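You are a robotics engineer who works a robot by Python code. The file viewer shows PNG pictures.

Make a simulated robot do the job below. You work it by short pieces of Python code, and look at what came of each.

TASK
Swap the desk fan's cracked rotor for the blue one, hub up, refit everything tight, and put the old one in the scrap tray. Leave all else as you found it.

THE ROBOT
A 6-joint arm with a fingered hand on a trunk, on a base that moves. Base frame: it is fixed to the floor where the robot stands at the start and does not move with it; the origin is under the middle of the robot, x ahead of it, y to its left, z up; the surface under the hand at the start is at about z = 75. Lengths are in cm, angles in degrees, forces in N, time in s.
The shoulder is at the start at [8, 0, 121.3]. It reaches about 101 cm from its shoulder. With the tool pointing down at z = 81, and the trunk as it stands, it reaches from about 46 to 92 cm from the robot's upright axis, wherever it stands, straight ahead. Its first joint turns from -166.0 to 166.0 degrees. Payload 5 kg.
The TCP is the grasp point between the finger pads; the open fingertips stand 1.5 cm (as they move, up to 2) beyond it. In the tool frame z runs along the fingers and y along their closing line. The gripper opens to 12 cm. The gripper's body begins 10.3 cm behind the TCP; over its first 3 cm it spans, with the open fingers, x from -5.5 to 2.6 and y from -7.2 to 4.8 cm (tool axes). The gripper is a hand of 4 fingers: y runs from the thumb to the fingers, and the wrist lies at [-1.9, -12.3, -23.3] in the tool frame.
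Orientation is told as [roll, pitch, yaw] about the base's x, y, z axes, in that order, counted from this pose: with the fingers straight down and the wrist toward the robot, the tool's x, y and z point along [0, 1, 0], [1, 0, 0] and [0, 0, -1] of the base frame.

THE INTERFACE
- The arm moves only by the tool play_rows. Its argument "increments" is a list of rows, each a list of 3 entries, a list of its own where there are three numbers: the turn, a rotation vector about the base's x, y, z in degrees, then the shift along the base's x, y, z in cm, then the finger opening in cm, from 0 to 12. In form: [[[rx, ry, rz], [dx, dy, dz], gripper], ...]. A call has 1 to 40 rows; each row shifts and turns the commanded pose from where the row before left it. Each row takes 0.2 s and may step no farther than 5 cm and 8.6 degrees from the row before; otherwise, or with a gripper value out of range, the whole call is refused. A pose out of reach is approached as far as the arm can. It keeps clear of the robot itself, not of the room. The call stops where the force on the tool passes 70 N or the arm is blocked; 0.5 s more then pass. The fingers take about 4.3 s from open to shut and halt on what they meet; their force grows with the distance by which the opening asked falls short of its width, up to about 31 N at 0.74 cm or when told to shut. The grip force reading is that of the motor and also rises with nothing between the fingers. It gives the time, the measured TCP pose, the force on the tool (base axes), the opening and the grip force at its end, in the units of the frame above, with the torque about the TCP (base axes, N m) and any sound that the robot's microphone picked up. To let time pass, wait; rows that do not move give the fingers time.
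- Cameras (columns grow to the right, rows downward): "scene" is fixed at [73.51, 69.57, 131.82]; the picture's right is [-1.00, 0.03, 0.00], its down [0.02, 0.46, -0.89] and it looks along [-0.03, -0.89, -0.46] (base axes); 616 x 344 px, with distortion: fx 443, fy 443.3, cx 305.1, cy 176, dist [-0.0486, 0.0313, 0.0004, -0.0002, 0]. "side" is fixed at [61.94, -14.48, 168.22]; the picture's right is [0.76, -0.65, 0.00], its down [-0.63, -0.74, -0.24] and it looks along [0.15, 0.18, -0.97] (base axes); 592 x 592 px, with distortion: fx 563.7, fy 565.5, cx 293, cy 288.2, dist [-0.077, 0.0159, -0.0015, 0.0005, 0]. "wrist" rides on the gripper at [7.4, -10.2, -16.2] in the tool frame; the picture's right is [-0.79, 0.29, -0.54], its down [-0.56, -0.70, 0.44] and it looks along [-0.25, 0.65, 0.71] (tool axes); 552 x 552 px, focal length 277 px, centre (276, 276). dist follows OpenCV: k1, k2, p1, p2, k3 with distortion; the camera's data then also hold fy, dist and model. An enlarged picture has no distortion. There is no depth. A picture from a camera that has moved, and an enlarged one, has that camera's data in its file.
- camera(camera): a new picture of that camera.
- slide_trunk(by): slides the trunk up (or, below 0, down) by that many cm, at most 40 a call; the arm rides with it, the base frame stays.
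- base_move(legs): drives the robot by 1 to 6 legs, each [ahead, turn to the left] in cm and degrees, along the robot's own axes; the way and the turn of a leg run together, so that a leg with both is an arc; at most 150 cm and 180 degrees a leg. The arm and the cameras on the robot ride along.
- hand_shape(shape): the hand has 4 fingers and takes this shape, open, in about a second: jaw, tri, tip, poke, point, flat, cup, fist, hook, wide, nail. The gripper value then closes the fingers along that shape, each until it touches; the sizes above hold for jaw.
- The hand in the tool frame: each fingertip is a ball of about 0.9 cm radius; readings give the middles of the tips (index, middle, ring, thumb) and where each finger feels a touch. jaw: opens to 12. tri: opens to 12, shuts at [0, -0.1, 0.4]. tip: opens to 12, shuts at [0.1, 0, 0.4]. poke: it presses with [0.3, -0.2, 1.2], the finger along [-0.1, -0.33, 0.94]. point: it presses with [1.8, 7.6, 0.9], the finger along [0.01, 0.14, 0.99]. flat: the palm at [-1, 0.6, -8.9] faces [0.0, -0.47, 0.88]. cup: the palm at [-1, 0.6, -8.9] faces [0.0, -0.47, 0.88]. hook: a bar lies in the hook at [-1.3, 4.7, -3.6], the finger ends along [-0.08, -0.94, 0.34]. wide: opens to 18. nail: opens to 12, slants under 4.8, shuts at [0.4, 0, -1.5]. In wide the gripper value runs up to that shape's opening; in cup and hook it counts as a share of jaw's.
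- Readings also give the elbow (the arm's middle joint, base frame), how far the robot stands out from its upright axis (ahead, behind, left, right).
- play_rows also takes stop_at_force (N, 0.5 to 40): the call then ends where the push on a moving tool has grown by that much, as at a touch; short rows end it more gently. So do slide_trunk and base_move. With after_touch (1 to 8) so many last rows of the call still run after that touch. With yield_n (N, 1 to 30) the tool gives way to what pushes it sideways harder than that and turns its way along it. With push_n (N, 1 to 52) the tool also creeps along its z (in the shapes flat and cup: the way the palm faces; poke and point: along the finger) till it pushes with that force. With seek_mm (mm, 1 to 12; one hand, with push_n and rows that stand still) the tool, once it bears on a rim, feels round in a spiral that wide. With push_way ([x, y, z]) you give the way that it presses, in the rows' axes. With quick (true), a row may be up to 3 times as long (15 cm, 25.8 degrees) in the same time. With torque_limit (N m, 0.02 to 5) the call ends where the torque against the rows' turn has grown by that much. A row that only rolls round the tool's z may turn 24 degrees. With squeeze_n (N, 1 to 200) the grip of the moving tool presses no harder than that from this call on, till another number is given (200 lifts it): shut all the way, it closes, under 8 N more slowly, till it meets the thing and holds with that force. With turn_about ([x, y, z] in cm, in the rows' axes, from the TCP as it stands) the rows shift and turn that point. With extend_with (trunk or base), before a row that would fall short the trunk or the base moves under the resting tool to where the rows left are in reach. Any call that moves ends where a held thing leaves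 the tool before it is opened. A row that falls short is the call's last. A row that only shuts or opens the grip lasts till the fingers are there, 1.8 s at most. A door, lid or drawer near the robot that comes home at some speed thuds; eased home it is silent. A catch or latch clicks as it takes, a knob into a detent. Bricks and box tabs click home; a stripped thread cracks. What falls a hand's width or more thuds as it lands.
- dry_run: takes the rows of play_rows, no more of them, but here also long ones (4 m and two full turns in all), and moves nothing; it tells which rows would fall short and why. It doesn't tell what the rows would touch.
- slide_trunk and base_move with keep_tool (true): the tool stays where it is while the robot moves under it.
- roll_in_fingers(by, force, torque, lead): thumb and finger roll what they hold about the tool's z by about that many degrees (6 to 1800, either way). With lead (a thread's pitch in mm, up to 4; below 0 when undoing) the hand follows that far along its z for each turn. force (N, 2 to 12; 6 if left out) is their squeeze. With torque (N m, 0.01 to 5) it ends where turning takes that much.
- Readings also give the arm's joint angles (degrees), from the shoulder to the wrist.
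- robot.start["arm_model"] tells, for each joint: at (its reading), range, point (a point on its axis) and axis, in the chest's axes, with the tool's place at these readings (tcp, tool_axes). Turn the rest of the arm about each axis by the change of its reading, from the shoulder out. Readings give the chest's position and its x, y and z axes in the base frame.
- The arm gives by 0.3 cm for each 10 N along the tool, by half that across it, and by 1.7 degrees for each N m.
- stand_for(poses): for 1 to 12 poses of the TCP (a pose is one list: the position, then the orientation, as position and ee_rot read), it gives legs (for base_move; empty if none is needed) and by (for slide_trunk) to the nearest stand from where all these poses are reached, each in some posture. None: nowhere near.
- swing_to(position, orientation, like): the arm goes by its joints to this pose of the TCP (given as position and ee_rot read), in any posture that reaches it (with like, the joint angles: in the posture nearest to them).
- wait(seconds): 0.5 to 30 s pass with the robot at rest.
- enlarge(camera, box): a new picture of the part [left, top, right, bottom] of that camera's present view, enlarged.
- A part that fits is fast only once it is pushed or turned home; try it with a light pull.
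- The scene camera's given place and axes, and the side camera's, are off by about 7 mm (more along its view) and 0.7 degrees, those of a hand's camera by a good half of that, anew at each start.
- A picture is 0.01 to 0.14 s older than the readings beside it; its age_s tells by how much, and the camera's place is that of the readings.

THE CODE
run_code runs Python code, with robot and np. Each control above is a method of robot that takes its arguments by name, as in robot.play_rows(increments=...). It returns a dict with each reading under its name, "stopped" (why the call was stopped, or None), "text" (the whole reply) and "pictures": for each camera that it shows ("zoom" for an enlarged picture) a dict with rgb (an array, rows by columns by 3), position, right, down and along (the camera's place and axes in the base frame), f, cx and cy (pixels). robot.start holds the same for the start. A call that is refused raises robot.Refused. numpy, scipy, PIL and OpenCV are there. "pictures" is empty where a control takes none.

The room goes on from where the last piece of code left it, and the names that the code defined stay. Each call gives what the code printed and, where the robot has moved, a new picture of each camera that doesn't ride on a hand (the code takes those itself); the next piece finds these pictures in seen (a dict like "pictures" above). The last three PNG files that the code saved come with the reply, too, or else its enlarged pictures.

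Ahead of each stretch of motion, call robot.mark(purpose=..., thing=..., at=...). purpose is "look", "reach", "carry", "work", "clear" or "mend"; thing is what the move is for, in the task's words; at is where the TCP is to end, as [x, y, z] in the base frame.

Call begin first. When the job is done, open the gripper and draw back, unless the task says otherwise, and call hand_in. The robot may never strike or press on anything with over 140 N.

Request:
begin()

```text
The code runs in /workdir/runs/start0.
t: 0.0
position: [63.94, 32.06, 99.47]
ee_rot: [-0.1, 0.0, 0.1]
ft_force: [-0.8, 0.9, -0.4]
wrist_torque: [0.0, -0.03, -0.01]
width: 11.96
grasp_force: 0.1
shape: jaw
fingertips: [[0.85, 6.83, 0.34], [-1.41, 6.87, 0.51], [-3.64, 6.88, 0.01], [-0.04, -6.86, 0.16]]
joint angles: [-34.6, 45.9, 0.0, 102.6, -22.1, -115.0, 19.1]
elbow: [34.53, 17.89, 95.87]
trunk travel left (down, up): [-49.3, 34.7]
robot x, y, heading: [-0.03, -0.14, -0.0]
stands out: [73.1, 29.6, 41.1, 33.8]
chest position: [-0.06, 0.01, 121.35]
chest axes: [[1.0, 0.0, -0.0001], [0.0, 1.0, -0.0001], [0.0001, 0.0001, 1.0]]
at 0 s; pictures: scene, side
```

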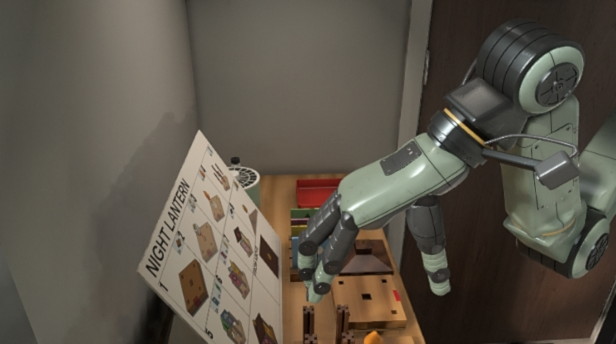

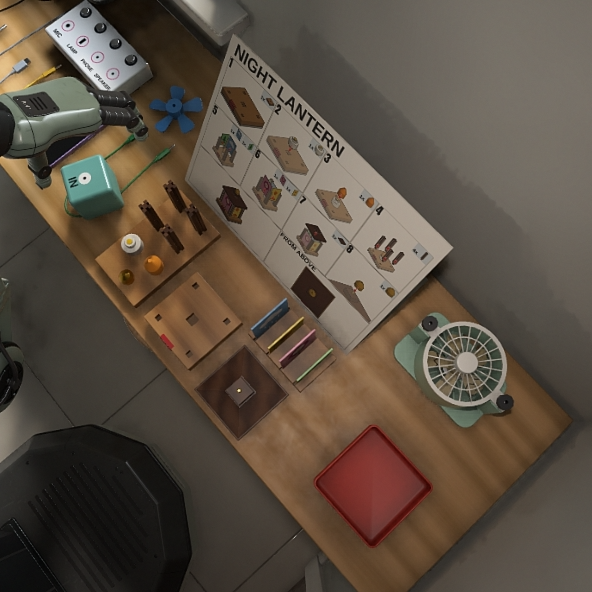

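```python
from PIL import Image
import cv2
def save(p,name):
    Image.fromarray(p['rgb']).save(name)
print(robot.start.keys())
print(robot.start['arm_model'])
r=robot.enlarge(camera='side',box=[385,295,535,445]); z1=r['pictures']['zoom']; save(z1,'a.png')
print({k:v for k,v in z1.items() if k!='rgb'}, z1['rgb'].shape)
r=robot.enlarge(camera='side',box=[125,60,225,160]); z2=r['pictures']['zoom']; save(z2,'b.png')
r=robot.enlarge(camera='scene',box=[200,140,300,220]); z3=r['pictures']['zoom']; save(z3,'c.png')
print({k:v for k,v in robot.start['pictures']['side'].items() if k!='rgb'})
```

```text
dict_keys(['stopped', 'text', 't', 'position', 'ee_rot', 'ft_force', 'wrist_torque', 'width', 'grasp_force', 'shape', 'fingertips', 'joint angles', 'elbow', 'trunk travel left (down, up)', 'robot x, y, heading', 'stands out', 'chest position', 'chest axes', 'pictures', 'arm_model'])
{'at': [-34.59, 45.91, 0.0, 102.65, -22.13, -115.02, 19.07], 'range': [[-164.0, 164.0], [-66.0, 124.0], [0.0, 0.0], [2.0, 147.0], [-164.0, 164.0], [-115.0, 115.0], [-172.0, 172.0]], 'point': [[7.99, -0.02, 10.51], [7.99, -0.01, 0.01], [15.21, 4.97, -8.49], [34.28, 18.12, -25.54], [41.67, 23.21, -18.27], [51.59, 30.05, 1.44], [55.81, 30.06, -4.15]], 'axis': [[0.0001, 0.0001, -1.0], [0.5677, -0.8233, -0.0001], [0.0, 0.0, 0.0], [0.5677, -0.8233, -0.0001], [0.4294, 0.296, 0.8532], [0.2613, -0.9451, 0.1964], [0.6018, 0.0003, -0.7987]], 'slides': [False, False, False, False, False, False, False], 'tcp': [63.88, 32.01, -21.86], 'tool_axes': [[-0.0003, 1.0, 0.0002], [1.0, 0.0003, -0.0001], [-0.0001, 0.0002, -1.0]]}
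{'position': array([ 61.94, -14.48, 168.22]), 'right': array([ 0.7586, -0.6516,  0.    ]), 'down': array([-0.6329, -0.7368, -0.2376]), 'along': array([ 0.1548,  0.1802, -0.9714]), 'f': 2156.2, 'cx': -352.6, 'cy': -22.7, 'age_s': 0.044} (592, 592, 3)
{'position': array([ 61.94, -14.48, 168.22]), 'right': array([ 0.7586, -0.6516,  0.    ]), 'down': array([-0.6329, -0.7368, -0.2376]), 'along': array([ 0.1548,  0.1802, -0.9714]), 'f': 563.7, 'cx': 293.0, 'cy': 288.2, 'fy': 565.5, 'dist': array([-0.077 ,  0.0159, -0.0015,  0.0005,  0.    ]), 'model': 'radial', 'age_s': 0.044}
at 0 s; pictures: a.png, b.png, c.png
```

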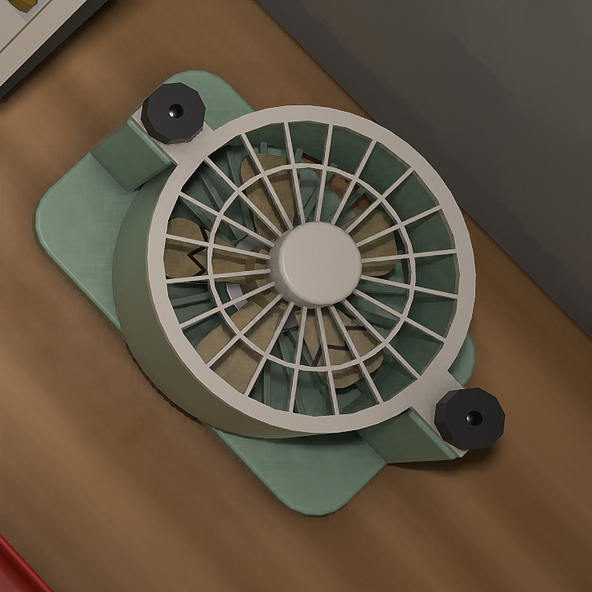

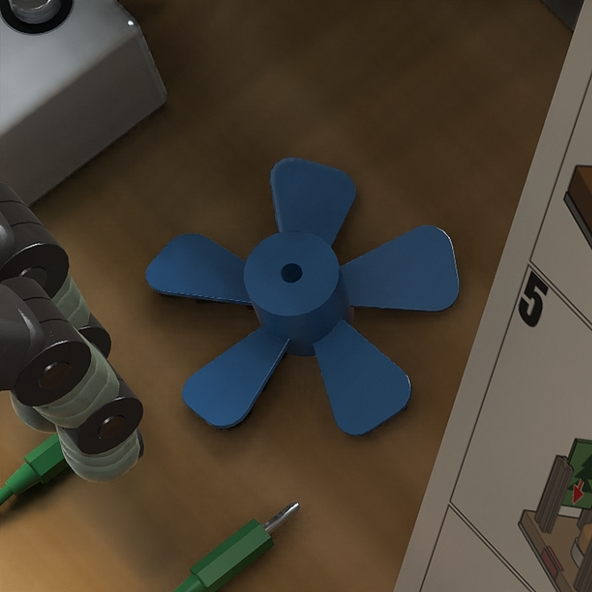

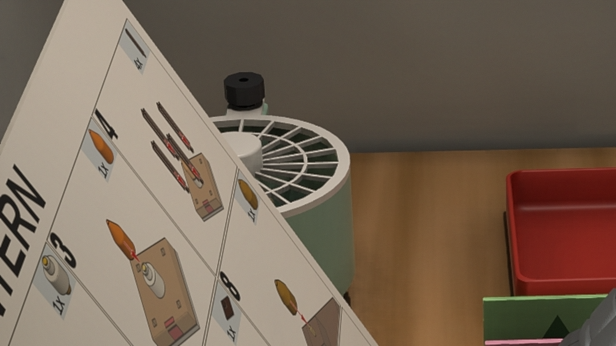

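```python
def ray(p,u,v):
    if 'dist' in p and p.get('dist') is not None:
        K=np.array([[p['f'],0,p['cx']],[0,p.get('fy',p['f']),p['cy']],[0,0,1]])
        xy=cv2.undistortPoints(np.array([[[u,v]]],float),K,np.array(p['dist']))[0,0]
    else:
        xy=[(u-p['cx'])/p['f'],(v-p['cy'])/p.get('fy',p['f'])]
    d=xy[0]*np.array(p['right'])+xy[1]*np.array(p['down'])+np.array(p['along'])
    return np.array(p['position'],float), d/np.linalg.norm(d)
def atz(p,u,v,z):
    o,d=ray(p,u,v); return o+d*(z-o[2])/d[2]
def tri(*obs):
    A=np.zeros((3,3));b=np.zeros(3);R=[]
    for p,u,v in obs:
        o,d=ray(p,u,v);M=np.eye(3)-np.outer(d,d);A+=M;b+=M@o;R.append((o,M))
    X=np.linalg.solve(A,b)
    return X,[float(np.linalg.norm(M@(X-o))) for o,M in R]
def proj(p,X):
    d=np.array(X,float)-np.array(p['position'])
    c=np.array([d@np.array(p['right']),d@np.array(p['down']),d@np.array(p['along'])])
    K=np.array([[p['f'],0,p['cx']],[0,p.get('fy',p['f']),p['cy']],[0,0,1]])
    dist=np.array(p['dist']) if p.get('dist') is not None else np.zeros(5)
    return cv2.projectPoints(c.reshape(1,1,3),np.zeros(3),np.zeros(3),K,dist)[0][0,0]
np.set_printoptions(precision=2,suppress=True)
print('nutB',tri((z1,474,418),(z3,244,78)))
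print('hub',tri((z1,320,263),(z3,230,140)))
S=robot.start['pictures']['side'];C=robot.start['pictures']['scene']
print('tray corner',tri((S,432,485),(z3,510,173)))
for n,(u,v) in dict(c1=(572,421),c2=(410,591),c3=(358,591),c4=(200,397),c5=(440,283),tr1=(372,425),tr2=(432,485),tr3=(373,546),tr4=(314,484),sign1=(347,351),sign2=(186,178)).items():
    print(n,atz(S,u,v,75))
print('rotor',atz(z2,291,272,78),atz(z2,291,272,79))
r=robot.enlarge(camera='side',box=[425,320,510,405]); z4=r['pictures']['zoom']; save(z4,'a.png')
r=robot.enlarge(camera='side',box=[280,290,580,590]); z5=r['pictures']['zoom']; save(z5,'b.png')
r=robot.camera(camera='wrist'); w0=r['pictures']['wrist']; save(w0,'c.png')
```

```text
nutB (array([ 87.72, -32.46,  84.92]), [0.04523780875312985, 0.04523780875310006])
hub (array([ 87.56, -24.52,  84.83]), [0.044747508901458614, 0.044747508901449455])
tray corner (array([ 72.29, -35.54,  76.77]), [0.11873791409209805, 0.1187379140920735])
c1 [ 96.97 -44.13  75.  ]
c2 [ 59.23 -45.28  75.  ]
c3 [ 53.2  -39.98  75.  ]
c4 [53.36 -1.13 75.  ]
c5 [ 96.5  -12.92  75.  ]
tr1 [ 71.68 -22.74  75.  ]
tr2 [ 72.61 -35.97  75.  ]
tr3 [ 59.37 -36.58  75.  ]
tr4 [ 58.56 -23.51  75.  ]
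sign1 [ 76.62 -11.15  75.  ]
sign2 [75.44 30.76 75.  ]
rotor [82.04 42.07 78.  ] [81.82 41.44 79.  ]
at 0 s; pictures: a.png, b.png, c.png
```

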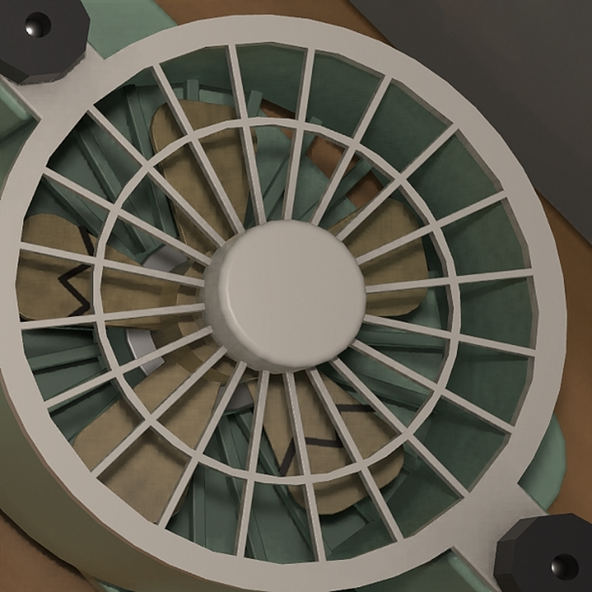

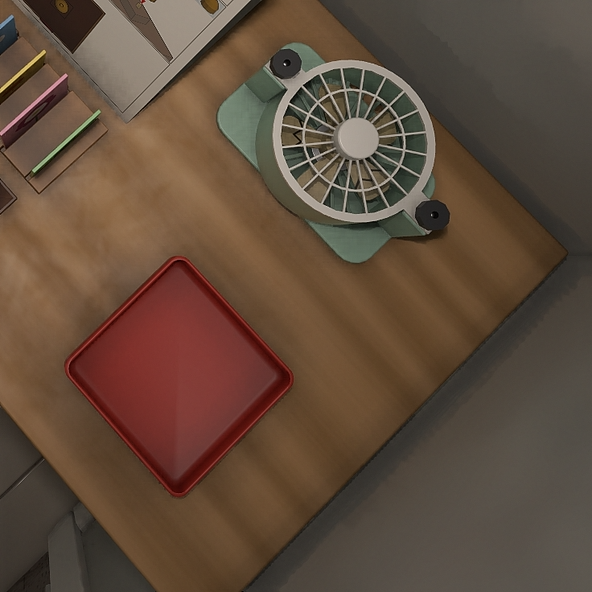

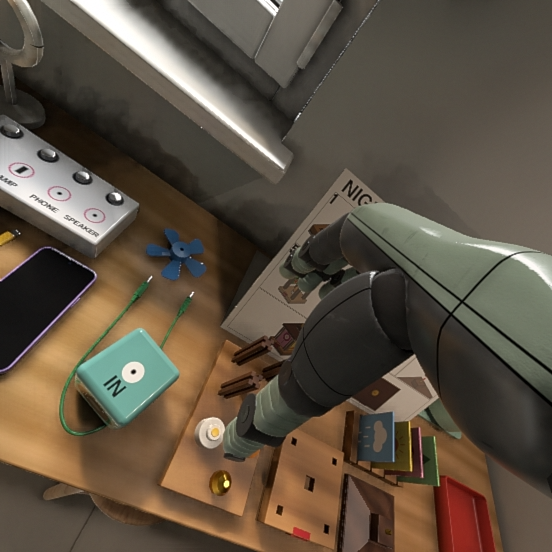

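```python
r=robot.enlarge(camera='wrist',box=[132,208,224,300]); z6=r['pictures']['zoom']; save(z6,'a.png')
print({k:v for k,v in z6.items() if k!='rgb'})
r=robot.enlarge(camera='scene',box=[205,148,275,188]); z7=r['pictures']['zoom']; save(z7,'b.png')
r=robot.enlarge(camera='side',box=[0,0,260,260]); z8=r['pictures']['zoom']; save(z8,'c.png')
```

```text
{'position': array([ 53.79,  39.51, 115.69]), 'right': array([ 0.29, -0.79,  0.54]), 'down': array([-0.7 , -0.56, -0.44]), 'along': array([ 0.65, -0.25, -0.71]), 'f': 1663.5, 'cx': 864.0, 'cy': 408.0, 'age_s': 0.048}
at 0 s; pictures: a.png, b.png, c.png
```

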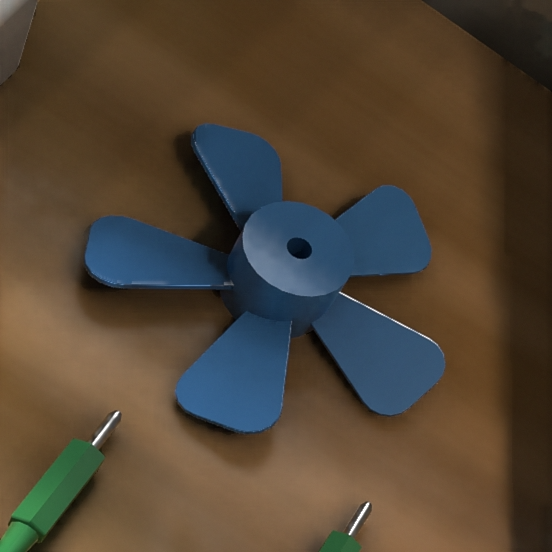

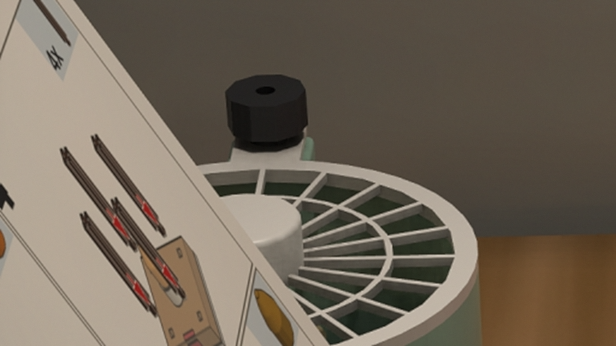

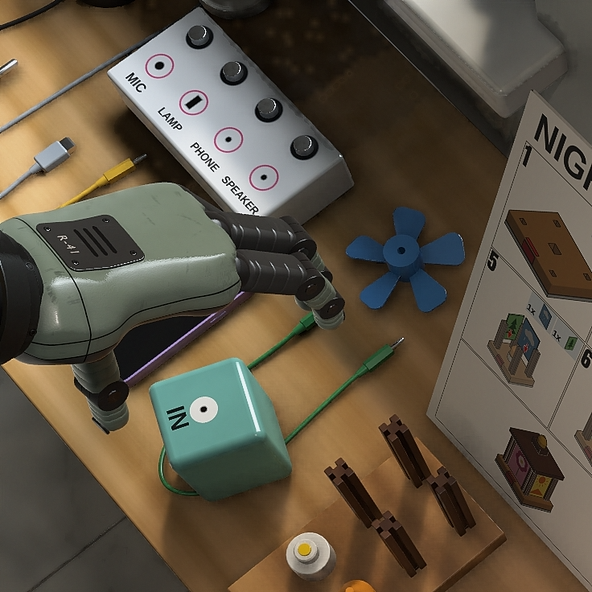

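```python
print('blue hole',tri((z2,291.5,272.5),(z6,299,248)))
print('plug tip',tri((z2,299,504),(z6,368,502)))
print('nutB',tri((z1,474,418),(z7,265.5,90.5)))
print('IN hole',tri((z8,203.5,409),(w0,133.5,372)))
print('sign corner',tri((z8,427,414),(w0,221,328)))
print('sign top',tri((z8,531,92),(w0,347,169),(C,199,130)))
print('sign top',tri((z8,531,92),(w0,347,169),(C,138,268)))
print('sign top2',tri((S,453,247),(C,199,130)))
zt=84.9
for n,(u,v) in dict(nutA=(175,111),nutB=(474,418),hub=(320,263),nAl=(144,111),nAr=(205,111)).items(): print(n,atz(z1,u,v,zt))
for n,(u,v) in dict(hl=(223,290),hr=(366,290),gl=(-5,290),gr=(566,300),gt=(270,14)).items(): print(n,atz(z4,u,v,zt if n[0]=='h' else 83))
for n,(u,v) in dict(hl=(244,272),hr=(339,272),b1=(459,270),b2=(146,272)).items(): print(n,atz(z2,u,v,77.8 if n[0]=='h' else 76))
for yaw in [0,-30,-60,-90,30,60]:
    print(yaw,robot.stand_for(poses=[[87.5,-32.5,85,0,0,yaw],[87.5,-16.5,85,0,0,yaw],[87.5,-24.5,80,0,0,yaw],[87.5,-24.5,95,0,0,yaw],[65,-29,77,0,0,yaw]])['text'])
```

```text
blue hole (array([82.25, 42.73, 76.75]), [0.09926518292938115, 0.09926518292939286])
plug tip (array([77.84, 37.33, 74.8 ]), [0.0777922797928685, 0.07779227979285958])
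nutB (array([ 87.76, -32.49,  84.79]), [0.05188529258523272, 0.05188529258521533])
IN hole (array([61.46, 38.34, 82.47]), [0.048993947121614444, 0.04899394712162537])
sign corner (array([74.93, 30.54, 74.98]), [0.21173848892458275, 0.21173848892458894])
sign top (array([ 84.47,  27.94, 109.09]), [3.121156960988801, 7.099506700937276, 6.397652289419942])
sign top (array([ 90.14,  30.99, 101.08]), [0.17547554980765398, 0.1846165115195263, 0.21757852293330981])
sign top2 (array([ 91.34, -11.09, 100.83]), [0.09659104103567125, 0.09659104103569228])
nutA [ 87.39 -16.59  84.9 ]
nutB [ 87.78 -32.47  84.9 ]
hub [ 87.49 -24.51  84.9 ]
nAl [ 86.47 -15.79  84.9 ]
nAr [ 88.28 -17.35  84.9 ]
hl [ 86.4  -23.47  84.9 ]
hr [ 88.77 -25.51  84.9 ]
gl [ 83.09 -20.36  83.  ]
gr [ 92.61 -28.82  83.  ]
gt [ 92.17 -19.92  83.  ]
hl [80.97 43.15 77.8 ]
hr [83.22 41.21 77.8 ]
b1 [86.6  39.88 76.  ]
b2 [78.98 46.33 76.  ]
0 legs: [[0.0, -26.6], [16.77, 0.0], [0.0, 26.6]]
by: 0.0
-30 legs: [[0.0, -26.6], [16.77, 0.0], [0.0, 26.6]]
by: 0.0
-60 legs: [[0.0, -26.6], [16.77, 0.0], [0.0, 26.6]]
by: 0.0
-90 legs: [[15.0, 0.0]]
by: 0.0
30 legs: [[0.0, -26.6], [16.77, 0.0], [0.0, 26.6]]
by: 0.0
60 legs: [[0.0, -33.7], [27.04, 0.0], [0.0, 3.7]]
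by: 10.0
at 0 s; pictures: scene, side
```

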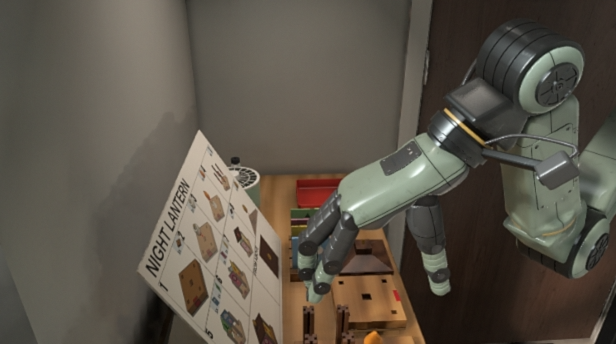

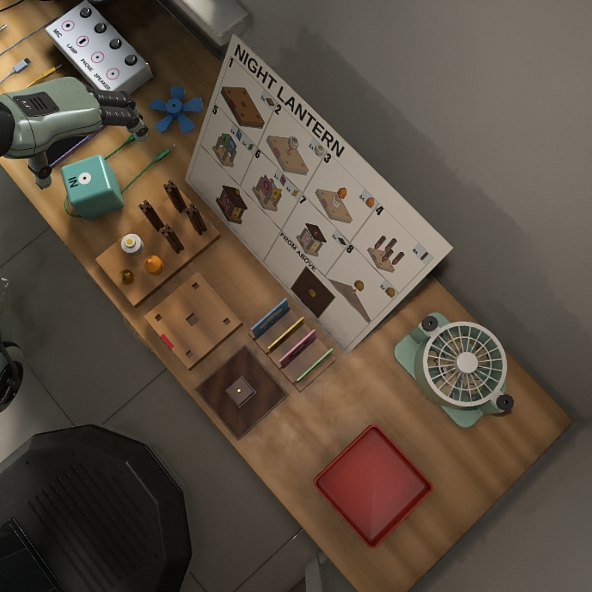

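```python
from scipy.spatial.transform import Rotation as Rot
from scipy.optimize import least_squares
def projN(p,X):
    d=np.array(X,float)-np.array(p['position'])
    c=np.stack([d@np.array(p['right']),d@np.array(p['down']),d@np.array(p['along'])],-1)
    x=c[...,0]/c[...,2];y=c[...,1]/c[...,2]
    if p.get('dist') is not None:
        k1,k2,p1,p2,k3=p['dist'];r2=x*x+y*y;g=1+k1*r2+k2*r2**2+k3*r2**3
        x,y=x*g+2*p1*x*y+p2*(r2+2*x*x),y*g+p1*(r2+2*y*y)+2*p2*x*y
    return p['f']*x+p['cx'],p.get('fy',p['f'])*y+p['cy']
def ortho(p,x0,x1,y0,y1,z,s=15,step=5,name=None):
    xs=np.arange(x1,x0,-1/s);ys=np.arange(y1,y0,-1/s)
    X,Y=np.meshgrid(xs,ys,indexing='ij')
    u,v=projN(p,np.stack([X,Y,np.full_like(X,z)],-1))
    im=cv2.remap(p['rgb'],u.astype('f4'),v.astype('f4'),cv2.INTER_CUBIC).copy()
    ov=im.copy()
    for x in np.arange(np.ceil(x0/step)*step,x1,step):
        cv2.line(ov,(0,int(round((x1-x)*s))),(im.shape[1],int(round((x1-x)*s))),(255,255,0),1)
    for y in np.arange(np.ceil(y0/step)*step,y1,step):
        cv2.line(ov,(int(round((y1-y)*s)),0),(int(round((y1-y)*s)),im.shape[0]),(255,255,0),1)
    im=cv2.addWeighted(im,.75,ov,.25,0)
    for x in np.arange(np.ceil(x0/step)*step,x1,step): cv2.putText(im,'%g'%x,(2,int((x1-x)*s)-2),0,.4,(255,255,255),1)
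    for y in np.arange(np.ceil(y0/step)*step,y1,step): cv2.putText(im,'%g'%y,(int((y1-y)*s)+2,12),0,.4,(255,255,255),1)
    if name: Image.fromarray(im).save(name)
    return im
z9=robot.enlarge(camera='side',box=[200,200,592,592])['pictures']['zoom']
ortho(z9,50,100,-50,0,75,name='a.png')
for z in (15,25,35): print(z,[atz(S,u,v,z) for u,v in [(190,565),(182,490),(145,442),(90,425),(25,438)]])
AM=robot.start['arm_model']
def fk(q):
    R=np.eye(3);t=np.zeros(3);pts=[]
    for i in range(7):
        a=np.array(AM['axis'][i]);p=np.array(AM['point'][i])
        pts.append(R@p+t)
        if np.linalg.norm(a)<.5: continue
        Ri=Rot.from_rotvec(a/np.linalg.norm(a)*np.radians(q[i]-AM['at'][i])).as_matrix()
        t=t+R@(p-Ri@p);R=R@Ri
    return R@np.array(AM['tcp'])+t,R@np.array(AM['tool_axes']).T,pts
R0=np.array([[0,1,0],[1,0,0],[0,0,-1.]]).T
def Rof(rpy): return Rot.from_euler('xyz',rpy,degrees=True).as_matrix()@R0
idx=[0,1,3,4,5,6]
def ik(pos,rpy,chest,q0=None):
    q0=np.array(AM['at'] if q0 is None else q0,float)
    lo=np.array([AM['range'][i][0] for i in idx]);hi=np.array([AM['range'][i][1] for i in idx])
    def f(x):
        q=np.zeros(7);q[idx]=x;p,R,_=fk(q)
        return np.r_[p+chest-pos,Rot.from_matrix(R@Rof(rpy).T).as_rotvec()*30]
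    s=least_squares(f,np.clip(q0[idx],lo+1,hi-1),bounds=(lo,hi))
    q=np.zeros(7);q[idx]=s.x
    return q,np.linalg.norm(s.fun),fk(q)[2][3]+chest
for ch in ([12,0,121.3],[12,0,130],[15,0,130]):
  print(ch)
  for P,y in [([87.7,-32.5,84],0),([87.4,-16.6,84],0),([87.5,-24.5,78],0),([87.5,-24.5,95],0),([65.5,-29.5,78],0),([65.5,-29.5,90],0),([68,-16.5,77],0),([82.2,42.7,77],0),([82.2,42.7,77],20),([68,10,100],0)]:
    q,e,el=ik(np.array(P),[0,0,y],np.array(ch));print(P,y,q.round(0),round(e,2),el.round(0))
r=robot.enlarge(camera='side',box=[0,250,342,592]); save(r['pictures']['zoom'],'b.png')
```

```text
15 [array([ 19.19, -23.92,  15.  ]), array([29.2 , -8.17, 15.  ]), array([29.25,  7.75, 15.  ]), array([20.51, 20.83, 15.  ]), array([ 4.74, 29.5 , 15.  ])]
25 [array([ 21.98, -23.3 ,  25.  ]), array([31.33, -8.58, 25.  ]), array([31.38,  6.3 , 25.  ]), array([23.22, 18.53, 25.  ]), array([ 8.47, 26.63, 25.  ])]
35 [array([ 24.77, -22.68,  35.  ]), array([33.47, -9.  , 35.  ]), array([33.52,  4.85, 35.  ]), array([25.92, 16.22, 35.  ]), array([12.2 , 23.76, 35.  ])]
[12, 0, 121.3]
[87.7, -32.5, 84] 0 [ 32.  48.   0.  67.  19. -82. -29.] 0.0 [ 48. -17.  97.]
[87.4, -16.6, 84] 0 [ 19.  38.   0.  87.  11. -89. -15.] 0.0 [46. -9. 91.]
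[87.5, -24.5, 78] 0 [ 26.  38.   0.  74.  15. -79. -24.] 0.0 [ 46. -12.  92.]
[87.5, -24.5, 95] 0 [ 26.  50.   0.  83.  15. -98. -19.] 0.0 [ 50. -15.  98.]
[65.5, -29.5, 78] 0 [ 43.  18.   0. 109.  25. -98. -34.] 0.0 [ 32. -11.  84.]
[65.5, -29.5, 90] 0 [  43.   29.    0.  116.   27. -114.  -25.] 0.0 [ 37. -16.  88.]
[68, -16.5, 77] 0 [ 27.  11.   0. 118.  16. -95. -21.] 0.0 [30. -5. 82.]
[82.2, 42.7, 77] 0 [-39.  43.   0.  63. -23. -77.  38.] 0.0 [44. 19. 94.]
[82.2, 42.7, 77] 20 [-36.  41.   0.  68. -10. -73.  15.] 0.0 [44. 17. 93.]
[68, 10, 100] 0 [ -13.   25.    0.  136.   -9. -115.    5.] 6.8 [40.  5. 86.]
[12, 0, 130]
[87.7, -32.5, 84] 0 [ 32.  44.   0.  58.  20. -71. -33.] 0.0 [ 47. -16. 104.]
[87.4, -16.6, 84] 0 [ 19.  33.   0.  80.  11. -77. -18.] 0.0 [44. -8. 98.]
[87.5, -24.5, 78] 0 [ 26.  36.   0.  64.  16. -66. -28.] 0.0 [ 44. -12.  99.]
[87.5, -24.5, 95] 0 [ 26.  43.   0.  80.  15. -89. -21.] 0.0 [ 48. -13. 103.]
[65.5, -29.5, 78] 0 [ 43.  13.   0. 100.  25. -85. -39.] 0.0 [29. -9. 91.]
[65.5, -29.5, 90] 0 [  43.   21.    0.  112.   25. -102.  -31.] 0.0 [ 33. -12.  93.]
[68, -16.5, 77] 0 [ 27.   5.   0. 109.  16. -81. -25.] 0.0 [27. -4. 90.]
[82.2, 42.7, 77] 0 [-39.  42.   0.  50. -25. -65.  44.] 0.0 [ 43.  19. 103.]
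[82.2, 42.7, 77] 20 [-36.  40.   0.  56. -11. -60.  18.] 0.0 [ 43.  17. 101.]
[68, 10, 100] 0 [ -13.   20.    0.  133.   -9. -115.    6.] 1.52 [37.  4. 93.]
[15, 0, 130]
[87.7, -32.5, 84] 0 [ 33.  40.   0.  67.  20. -75. -33.] 0.0 [ 47. -16. 101.]
[87.4, -16.6, 84] 0 [ 20.  29.   0.  87.  12. -80. -18.] 0.0 [45. -8. 96.]
[87.5, -24.5, 78] 0 [ 27.  31.   0.  72.  17. -70. -28.] 0.0 [ 45. -11.  97.]
[87.5, -24.5, 95] 0 [ 27.  40.   0.  87.  16. -93. -21.] 0.0 [ 49. -13. 101.]
[65.5, -29.5, 78] 0 [ 46.  10.   0. 104.  26. -87. -41.] 0.0 [31. -8. 91.]
[65.5, -29.5, 90] 0 [  46.   18.    0.  116.   27. -105.  -33.] 0.0 [ 34. -12.  93.]
[68, -16.5, 77] 0 [ 29.   2.   0. 113.  17. -82. -27.] 0.0 [27. -3. 89.]
[82.2, 42.7, 77] 0 [-41.  38.   0.  59. -25. -69.  44.] 0.0 [ 44.  18. 100.]
[82.2, 42.7, 77] 20 [-37.  35.   0.  64. -11. -64.  19.] 0.0 [44. 16. 99.]
[68, 10, 100] 0 [ -14.   16.    0.  139.   -9. -115.    7.] 2.35 [38.  4. 92.]
at 0 s; pictures: a.png, b.png
```

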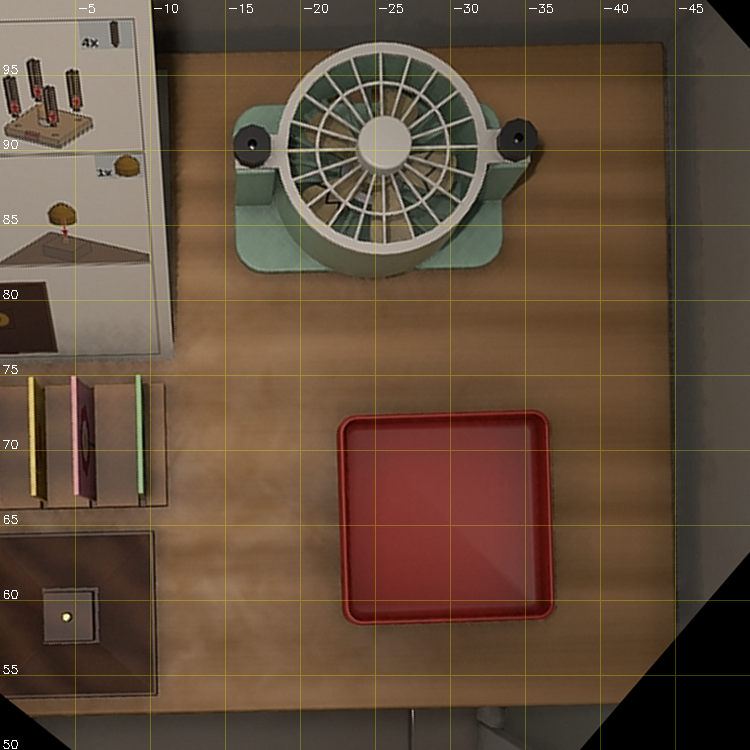

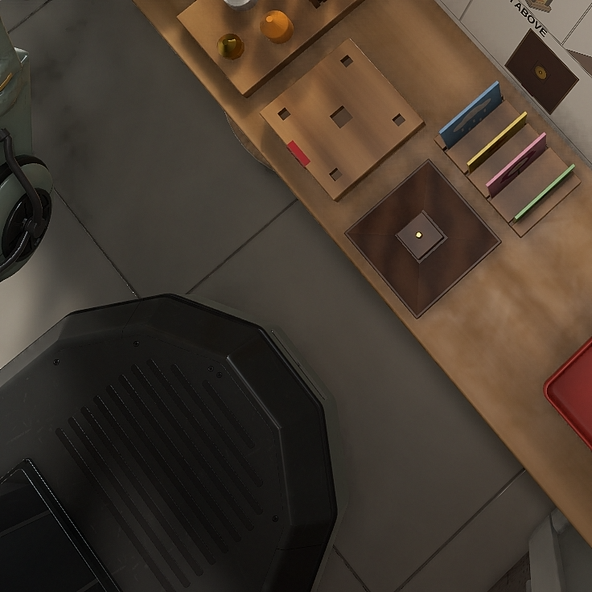

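```python
za=robot.enlarge(camera='side',box=[492,370,592,470])['pictures']['zoom']
zb=robot.enlarge(camera='scene',box=[150,0,500,196])['pictures']['zoom']
zc=robot.enlarge(camera='side',box=[260,412,440,592])['pictures']['zoom']
def br(p,name,g=1.8): Image.fromarray(np.clip(p['rgb'].astype(float)*g,0,255).astype('u1')).save(name)
br(za,'a.png',2.2);br(zb,'b.png');br(zc,'c.png')
for p,u,v in [(C,187,5),(C,197,120),(S,590,420),(C,400,150),(C,415,5)]:
    o,d=ray(p,u,v); print([(o+d*(y-o[1])/d[1]).round(1) for y in (-45,-48,-52)])
```

```text
[array([ 98.2, -45. , 120.2]), array([ 98.9, -48. , 119.9]), array([ 99.7, -52. , 119.4])]
[array([ 98.9, -45. ,  90.7]), array([ 99.6, -48. ,  89.6]), array([100.5, -52. ,  88.1])]
[array([ 98.1, -45. ,  78.1]), array([101.7, -48. ,  69.3]), array([106.4, -52. ,  57.5])]
[array([ 42.5, -45. ,  80.9]), array([ 41.7, -48. ,  79.6]), array([ 40.6, -52. ,  77.8])]
[array([ 42.4, -45. , 120. ]), array([ 41.6, -48. , 119.6]), array([ 40.5, -52. , 119.2])]
at 0 s; pictures: a.png, b.png, c.png
```

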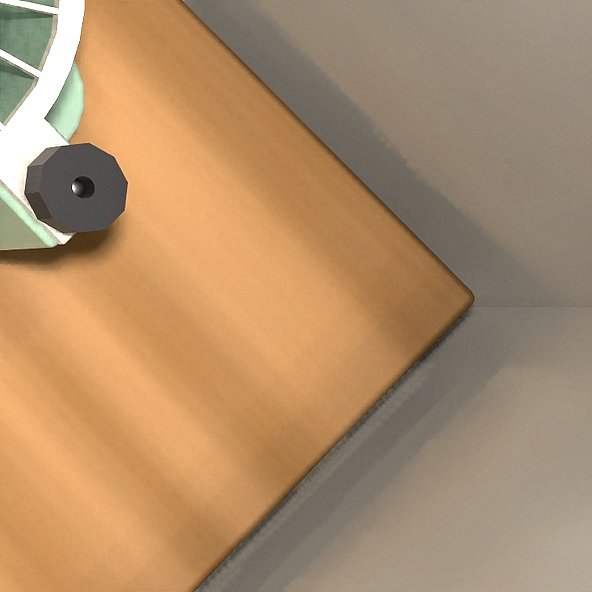

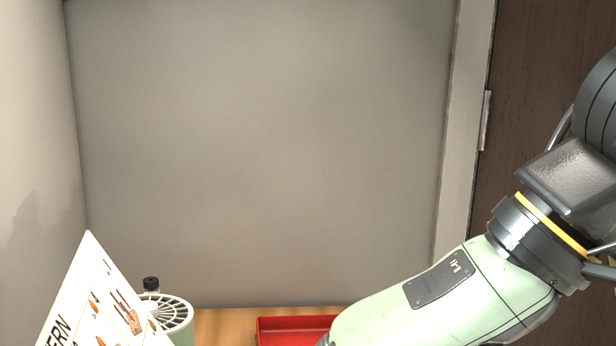

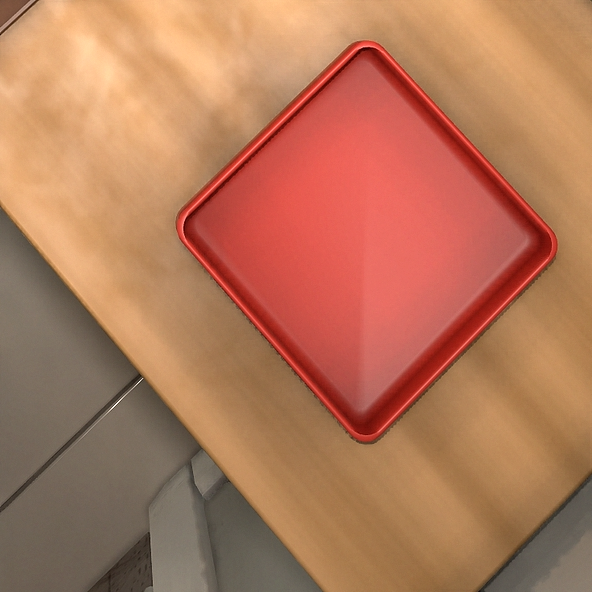

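```python
a=ortho(S,48,100,-48,75,75,s=9)
b=ortho(w0,48,100,-48,75,75,s=9)
Image.fromarray(np.clip(np.vstack([a,b])*1.3,0,255).astype('u1')).save('a.png')
ortho(z1,78,98,-36,-13,83,s=40,step=1,name='b.png');
ortho(z5,55,85,-47,-8,77,s=25,step=2,name='c.png');
```

```text
at 0 s; pictures: a.png, b.png, c.png
```

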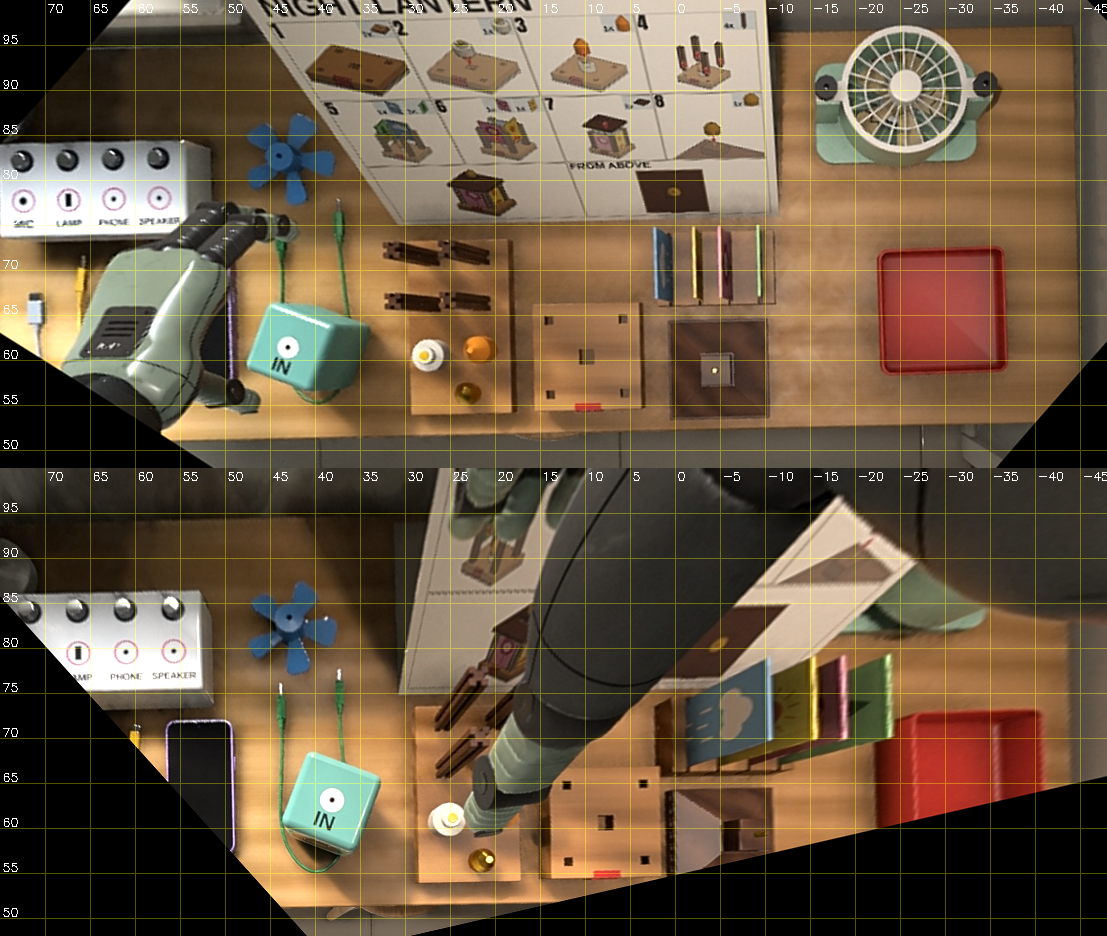

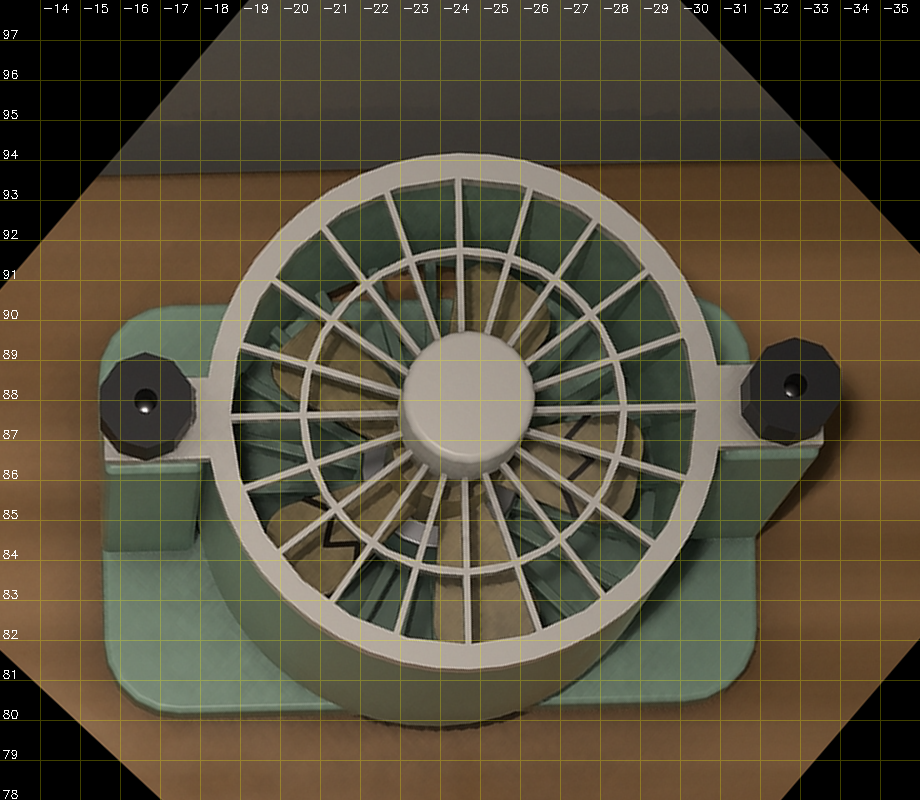

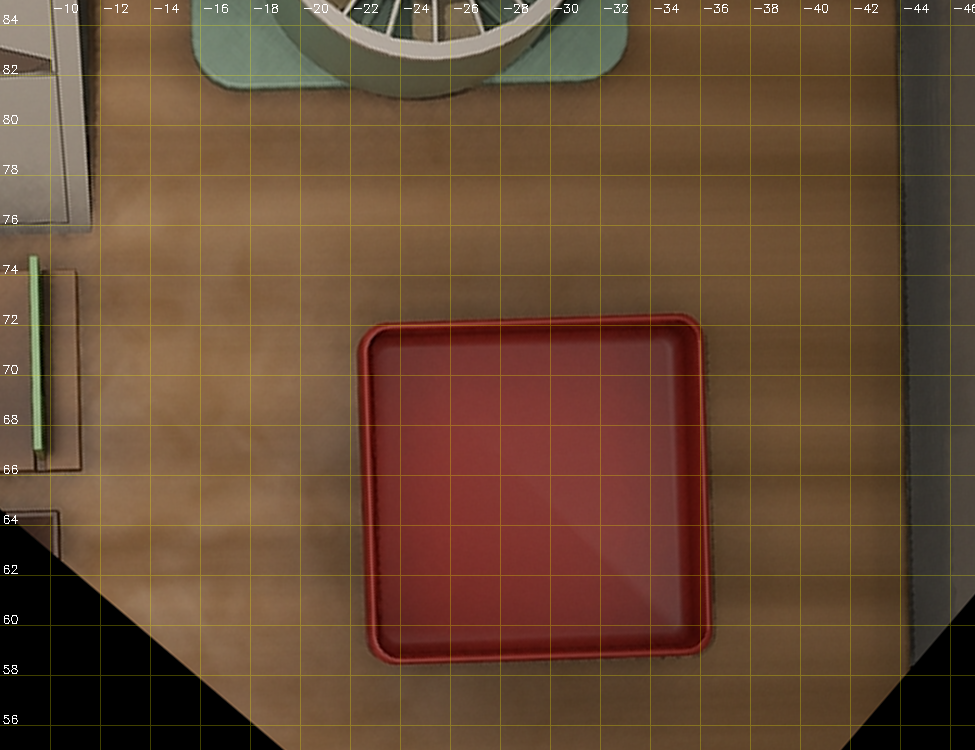

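```python
br(robot.enlarge(camera='wrist',box=[20,392,180,552])['pictures']['zoom'],'a.png',1.3)
zp=robot.enlarge(camera='wrist',box=[240,382,410,552])['pictures']['zoom'];save(zp,'b.png')
zq=robot.enlarge(camera='side',box=[110,230,300,420])['pictures']['zoom'];save(zq,'c.png')
for ch in ([11,0,129],):
  for P,y in [([87.7,-32.5,84],0),([87.4,-16.6,84],0),([87.5,-24.5,78],0),([65.5,-29.5,88],0),([60,-16,76],0),([60,-16,86],0),([60.5,9,77],0),([60.5,9,87],0),([68,-5,88],0),([82.2,42.7,76],0),([82.2,42.7,76],20),([71,10,91],0),([71,-5,91],0),([75,0,98],0)]:
    q,e,el=ik(np.array(P),[0,0,y],np.array(ch));print(P,y,q.round(0),round(e,2),el.round(0))
```

```text
[87.7, -32.5, 84] 0 [ 31.  46.   0.  56.  19. -71. -33.] 0.0 [ 46. -17. 104.]
[87.4, -16.6, 84] 0 [ 18.  35.   0.  78.  11. -77. -17.] 0.0 [44. -8. 98.]
[87.5, -24.5, 78] 0 [ 25.  38.   0.  62.  16. -67. -27.] 0.0 [ 44. -12.  99.]
[65.5, -29.5, 88] 0 [  43.   21.    0.  110.   24. -100.  -32.] 0.0 [ 32. -12.  92.]
[60, -16, 76] 0 [ 32.  -3.   0. 119.  19. -83. -29.] 0.0 [20. -1. 88.]
[60, -16, 86] 0 [  32.    4.    0.  130.   19. -100.  -23.] 0.0 [25. -3. 89.]
[60.5, 9, 77] 0 [-14.  -8.   0. 125.  -8. -81.  12.] 0.0 [17. -0. 88.]
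[60.5, 9, 87] 0 [ -14.   -0.    0.  137.   -8. -100.    9.] 0.0 [23.  1. 88.]
[68, -5, 88] 0 [ 11.  10.   0. 126.   6. -99.  -8.] 0.0 [30. -2. 90.]
[82.2, 42.7, 76] 0 [-39.  44.   0.  47. -25. -63.  45.] 0.0 [ 43.  19. 103.]
[82.2, 42.7, 76] 20 [-35.  41.   0.  53. -11. -58.  18.] 0.0 [ 43.  17. 101.]
[71, 10, 91] 0 [ -11.   17.    0.  123.   -7. -103.    8.] 0.0 [34.  3. 91.]
[71, -5, 91] 0 [  10.   16.    0.  123.    6. -103.   -7.] 0.0 [34. -3. 91.]
[75, 0, 98] 0 [   3.   28.    0.  120.    2. -111.   -1.] 0.0 [41. -1. 95.]
at 0 s; pictures: a.png, b.png, c.png
```

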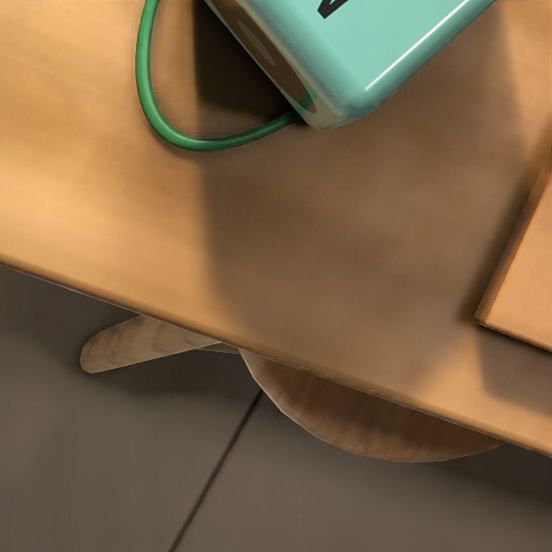

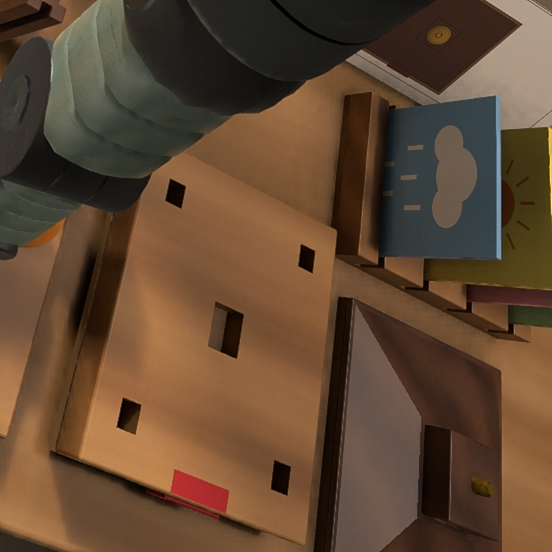

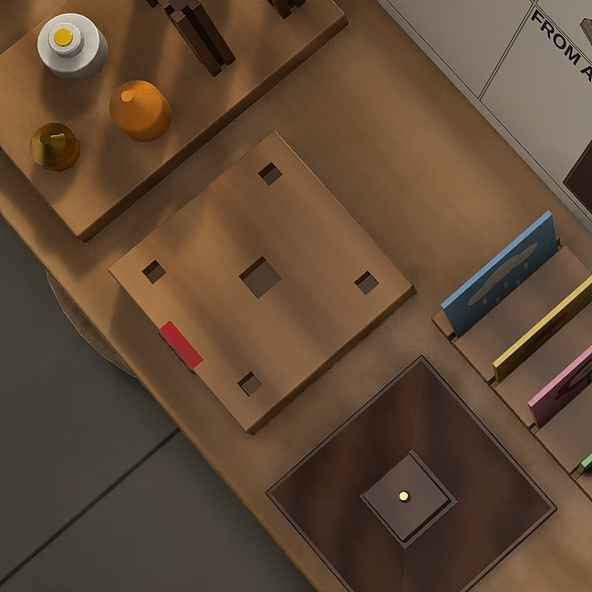

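```python
print('plate',[tri((zq,*a),(zp,*b)) for a,b in [((415,290),(336,231)),((246,430),(304,544)),((108,270),(80,457))]])
last=robot.start
def show(r):
    global last; last=r
    print({k:r.get(k) for k in ['stopped','t','position','ee_rot','ft_force','wrist_torque','width','grasp_force']})
    return r
robot.mark(purpose='reach',thing='guard nut of the desk fan',at=[87.8,-32.5,84.6])
r=show(robot.slide_trunk(by=7))
r=show(robot.base_move(legs=[[11,0]]))
r=show(robot.hand_shape(shape='tip'))
print(r['text'])
w1=robot.camera(camera='wrist')['pictures']['wrist'];save(w1,'a.png')
```

```text
plate [(array([66.27,  3.35, 76.71]), [0.028867603867959158, 0.028867603867936614]), (array([54.74,  3.33, 76.92]), [0.1085076474964948, 0.10850764749650124]), (array([54.47, 14.86, 76.92]), [0.03989242429598538, 0.03989242429596802])]
{'stopped': None, 't': 1.4, 'position': [63.9, 31.97, 106.44], 'ee_rot': [-0.1, 0.0, 0.1], 'ft_force': [0.2, -0.1, 0.4], 'wrist_torque': [0.0, 0.02, -0.02], 'width': 11.96, 'grasp_force': 0.0}
{'stopped': None, 't': 3.2, 'position': [74.78, 31.99, 106.45], 'ee_rot': [-0.1, 0.0, 0.1], 'ft_force': [-0.5, -0.7, 0.4], 'wrist_torque': [-0.03, -0.01, 0.04], 'width': 11.96, 'grasp_force': 0.1}
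{'stopped': None, 't': 4.2, 'position': [74.78, 31.98, 106.43], 'ee_rot': [-0.1, 0.0, 0.1], 'ft_force': [-0.6, -0.1, 0.2], 'wrist_torque': [-0.03, -0.03, 0.02], 'width': 11.28, 'grasp_force': 0.1}
t: 4.2
position: [74.78, 31.98, 106.43]
ee_rot: [-0.1, 0.0, 0.1]
ft_force: [-0.6, -0.1, 0.2]
wrist_torque: [-0.03, -0.03, 0.02]
width: 11.28
grasp_force: 0.1
shape: tip
fingertips: [[-0.05, 6.8, 0.2], [-1.1, -0.44, -5.28], [-3.31, -0.8, -6.08], [0.07, -7.0, 0.15]]
joint angles: [-34.6, 45.9, 0.0, 102.6, -22.1, -115.0, 19.1]
elbow: [45.24, 18.03, 102.93]
trunk travel left (down, up): [-56.3, 27.7]
robot x, y, heading: [10.7, -0.1, -0.2]
stands out: [71.8, 29.6, 41.1, 33.8]
chest position: [10.86, -0.0, 128.37]
chest axes: [[1.0, 0.0, 0.0001], [0.0, 1.0, -0.0001], [-0.0001, 0.0001, 1.0]]
at 4 s; pictures: scene, side, a.png
```

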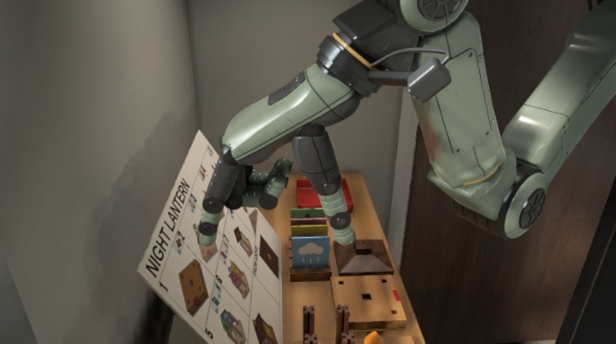

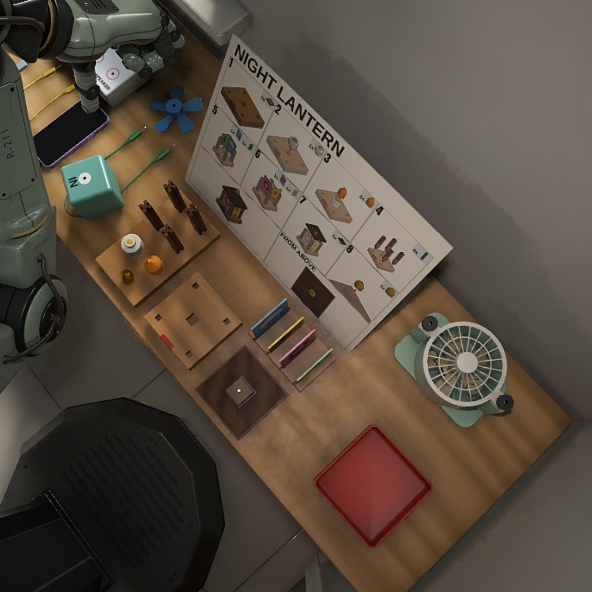

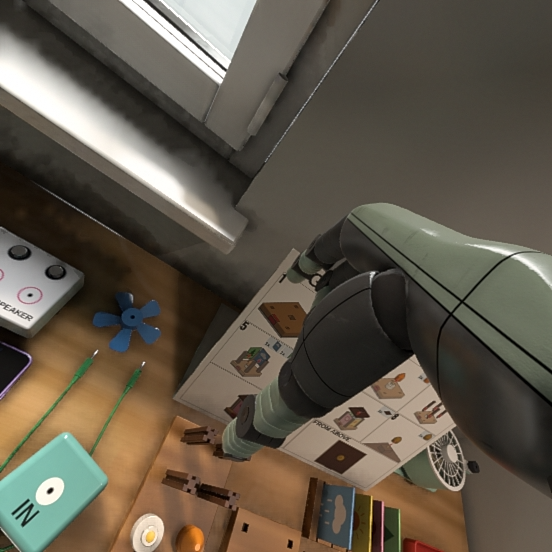

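```python
def zoom(cam,c,half,name=None,g=1.0):
    W,H={'wrist':(552,552),'side':(592,592),'scene':(616,344)}[cam]
    hx=half;hy=half*H/W
    u=min(max(c[0],hx),W-hx);v=min(max(c[1],hy),H-hy)
    p=robot.enlarge(camera=cam,box=[int(round(u-hx)),int(round(v-hy)),int(round(u+hx)),int(round(v+hy))])['pictures']['zoom']
    p['cam']=cam;p['tcp']=np.array(last['position']);p['rpy']=np.array(last['ee_rot']);p['tips']=np.array(last['fingertips'])
    if name: br(p,name,g)
    return p
for p in (z1,z2,z4,z5,z8,z9,za,zc,zq,S): p['cam']='side'
for p in (z3,z7,zb,C): p['cam']='scene'
for p in (w0,z6,zp,w1): p['cam']='wrist'
y1=zoom('wrist',(125,335),50,'a.png')
y2=zoom('wrist',(455,460),46,'b.png')
y3=zoom('scene',(275,220),90,'c.png')
from scipy.interpolate import PchipInterpolator
def rows_to(wps,grip,rpy=None,vmax=3.5,acc=1.0,g0=None,start=None):
    """smooth path through way points; grip reached on the way"""
    p0=np.array(last['position'] if start is None else start,float)
    P=np.array([p0]+[np.array(w,float) for w in wps])
    s=np.r_[0,np.cumsum(np.maximum(np.linalg.norm(np.diff(P,axis=0),axis=1),1e-4))]
    f=PchipInterpolator(s,P); ss=np.linspace(0,s[-1],400);Q=f(ss)
    L=np.r_[0,np.cumsum(np.linalg.norm(np.diff(Q,axis=0),axis=1))]
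    rv=np.zeros(3) if rpy is None else np.degrees(Rot.from_matrix(Rof(rpy)@Rof(last['ee_rot']).T).as_rotvec())
    n=1
    while True:
        v=np.minimum(vmax,np.minimum(acc*np.arange(1,n+1),acc*np.arange(n,0,-1)))
        if v.sum()>=L[-1] and np.linalg.norm(rv)*v.max()/v.sum()<7: break
        n+=1
    fr=np.r_[0,np.cumsum(v)/v.sum()]
    pts=f(np.interp(fr*L[-1],L,ss))
    gs=[grip]*n if g0 is None else list(g0+(grip-g0)*fr[1:])
    return [[(rv*(fr[i+1]-fr[i])).tolist(),(pts[i+1]-pts[i]).tolist(),float(gs[i])] for i in range(n)]
def go(wps,grip,rpy=None,vmax=3.5,acc=1.0,g0=None,**kw):
    return show(robot.play_rows(increments=rows_to(wps,grip,rpy,vmax,acc,g0),**kw))
R_=rows_to([[76.5,10,98],[78,-12,95.5],[83,-28,92]],4.5,[0,0,0])
print(len(R_),robot.dry_run(increments=R_)['text'])
```

```text
21 every row is in reach
fingertips at the last pose, as now bent (base frame): [[89.8, -28.0, 91.7], [82.5, -29.2, 97.5], [82.2, -31.3, 98.5], [76.0, -27.9, 91.8]]
at 7 s; pictures: scene, side, a.png, b.png, c.png
```

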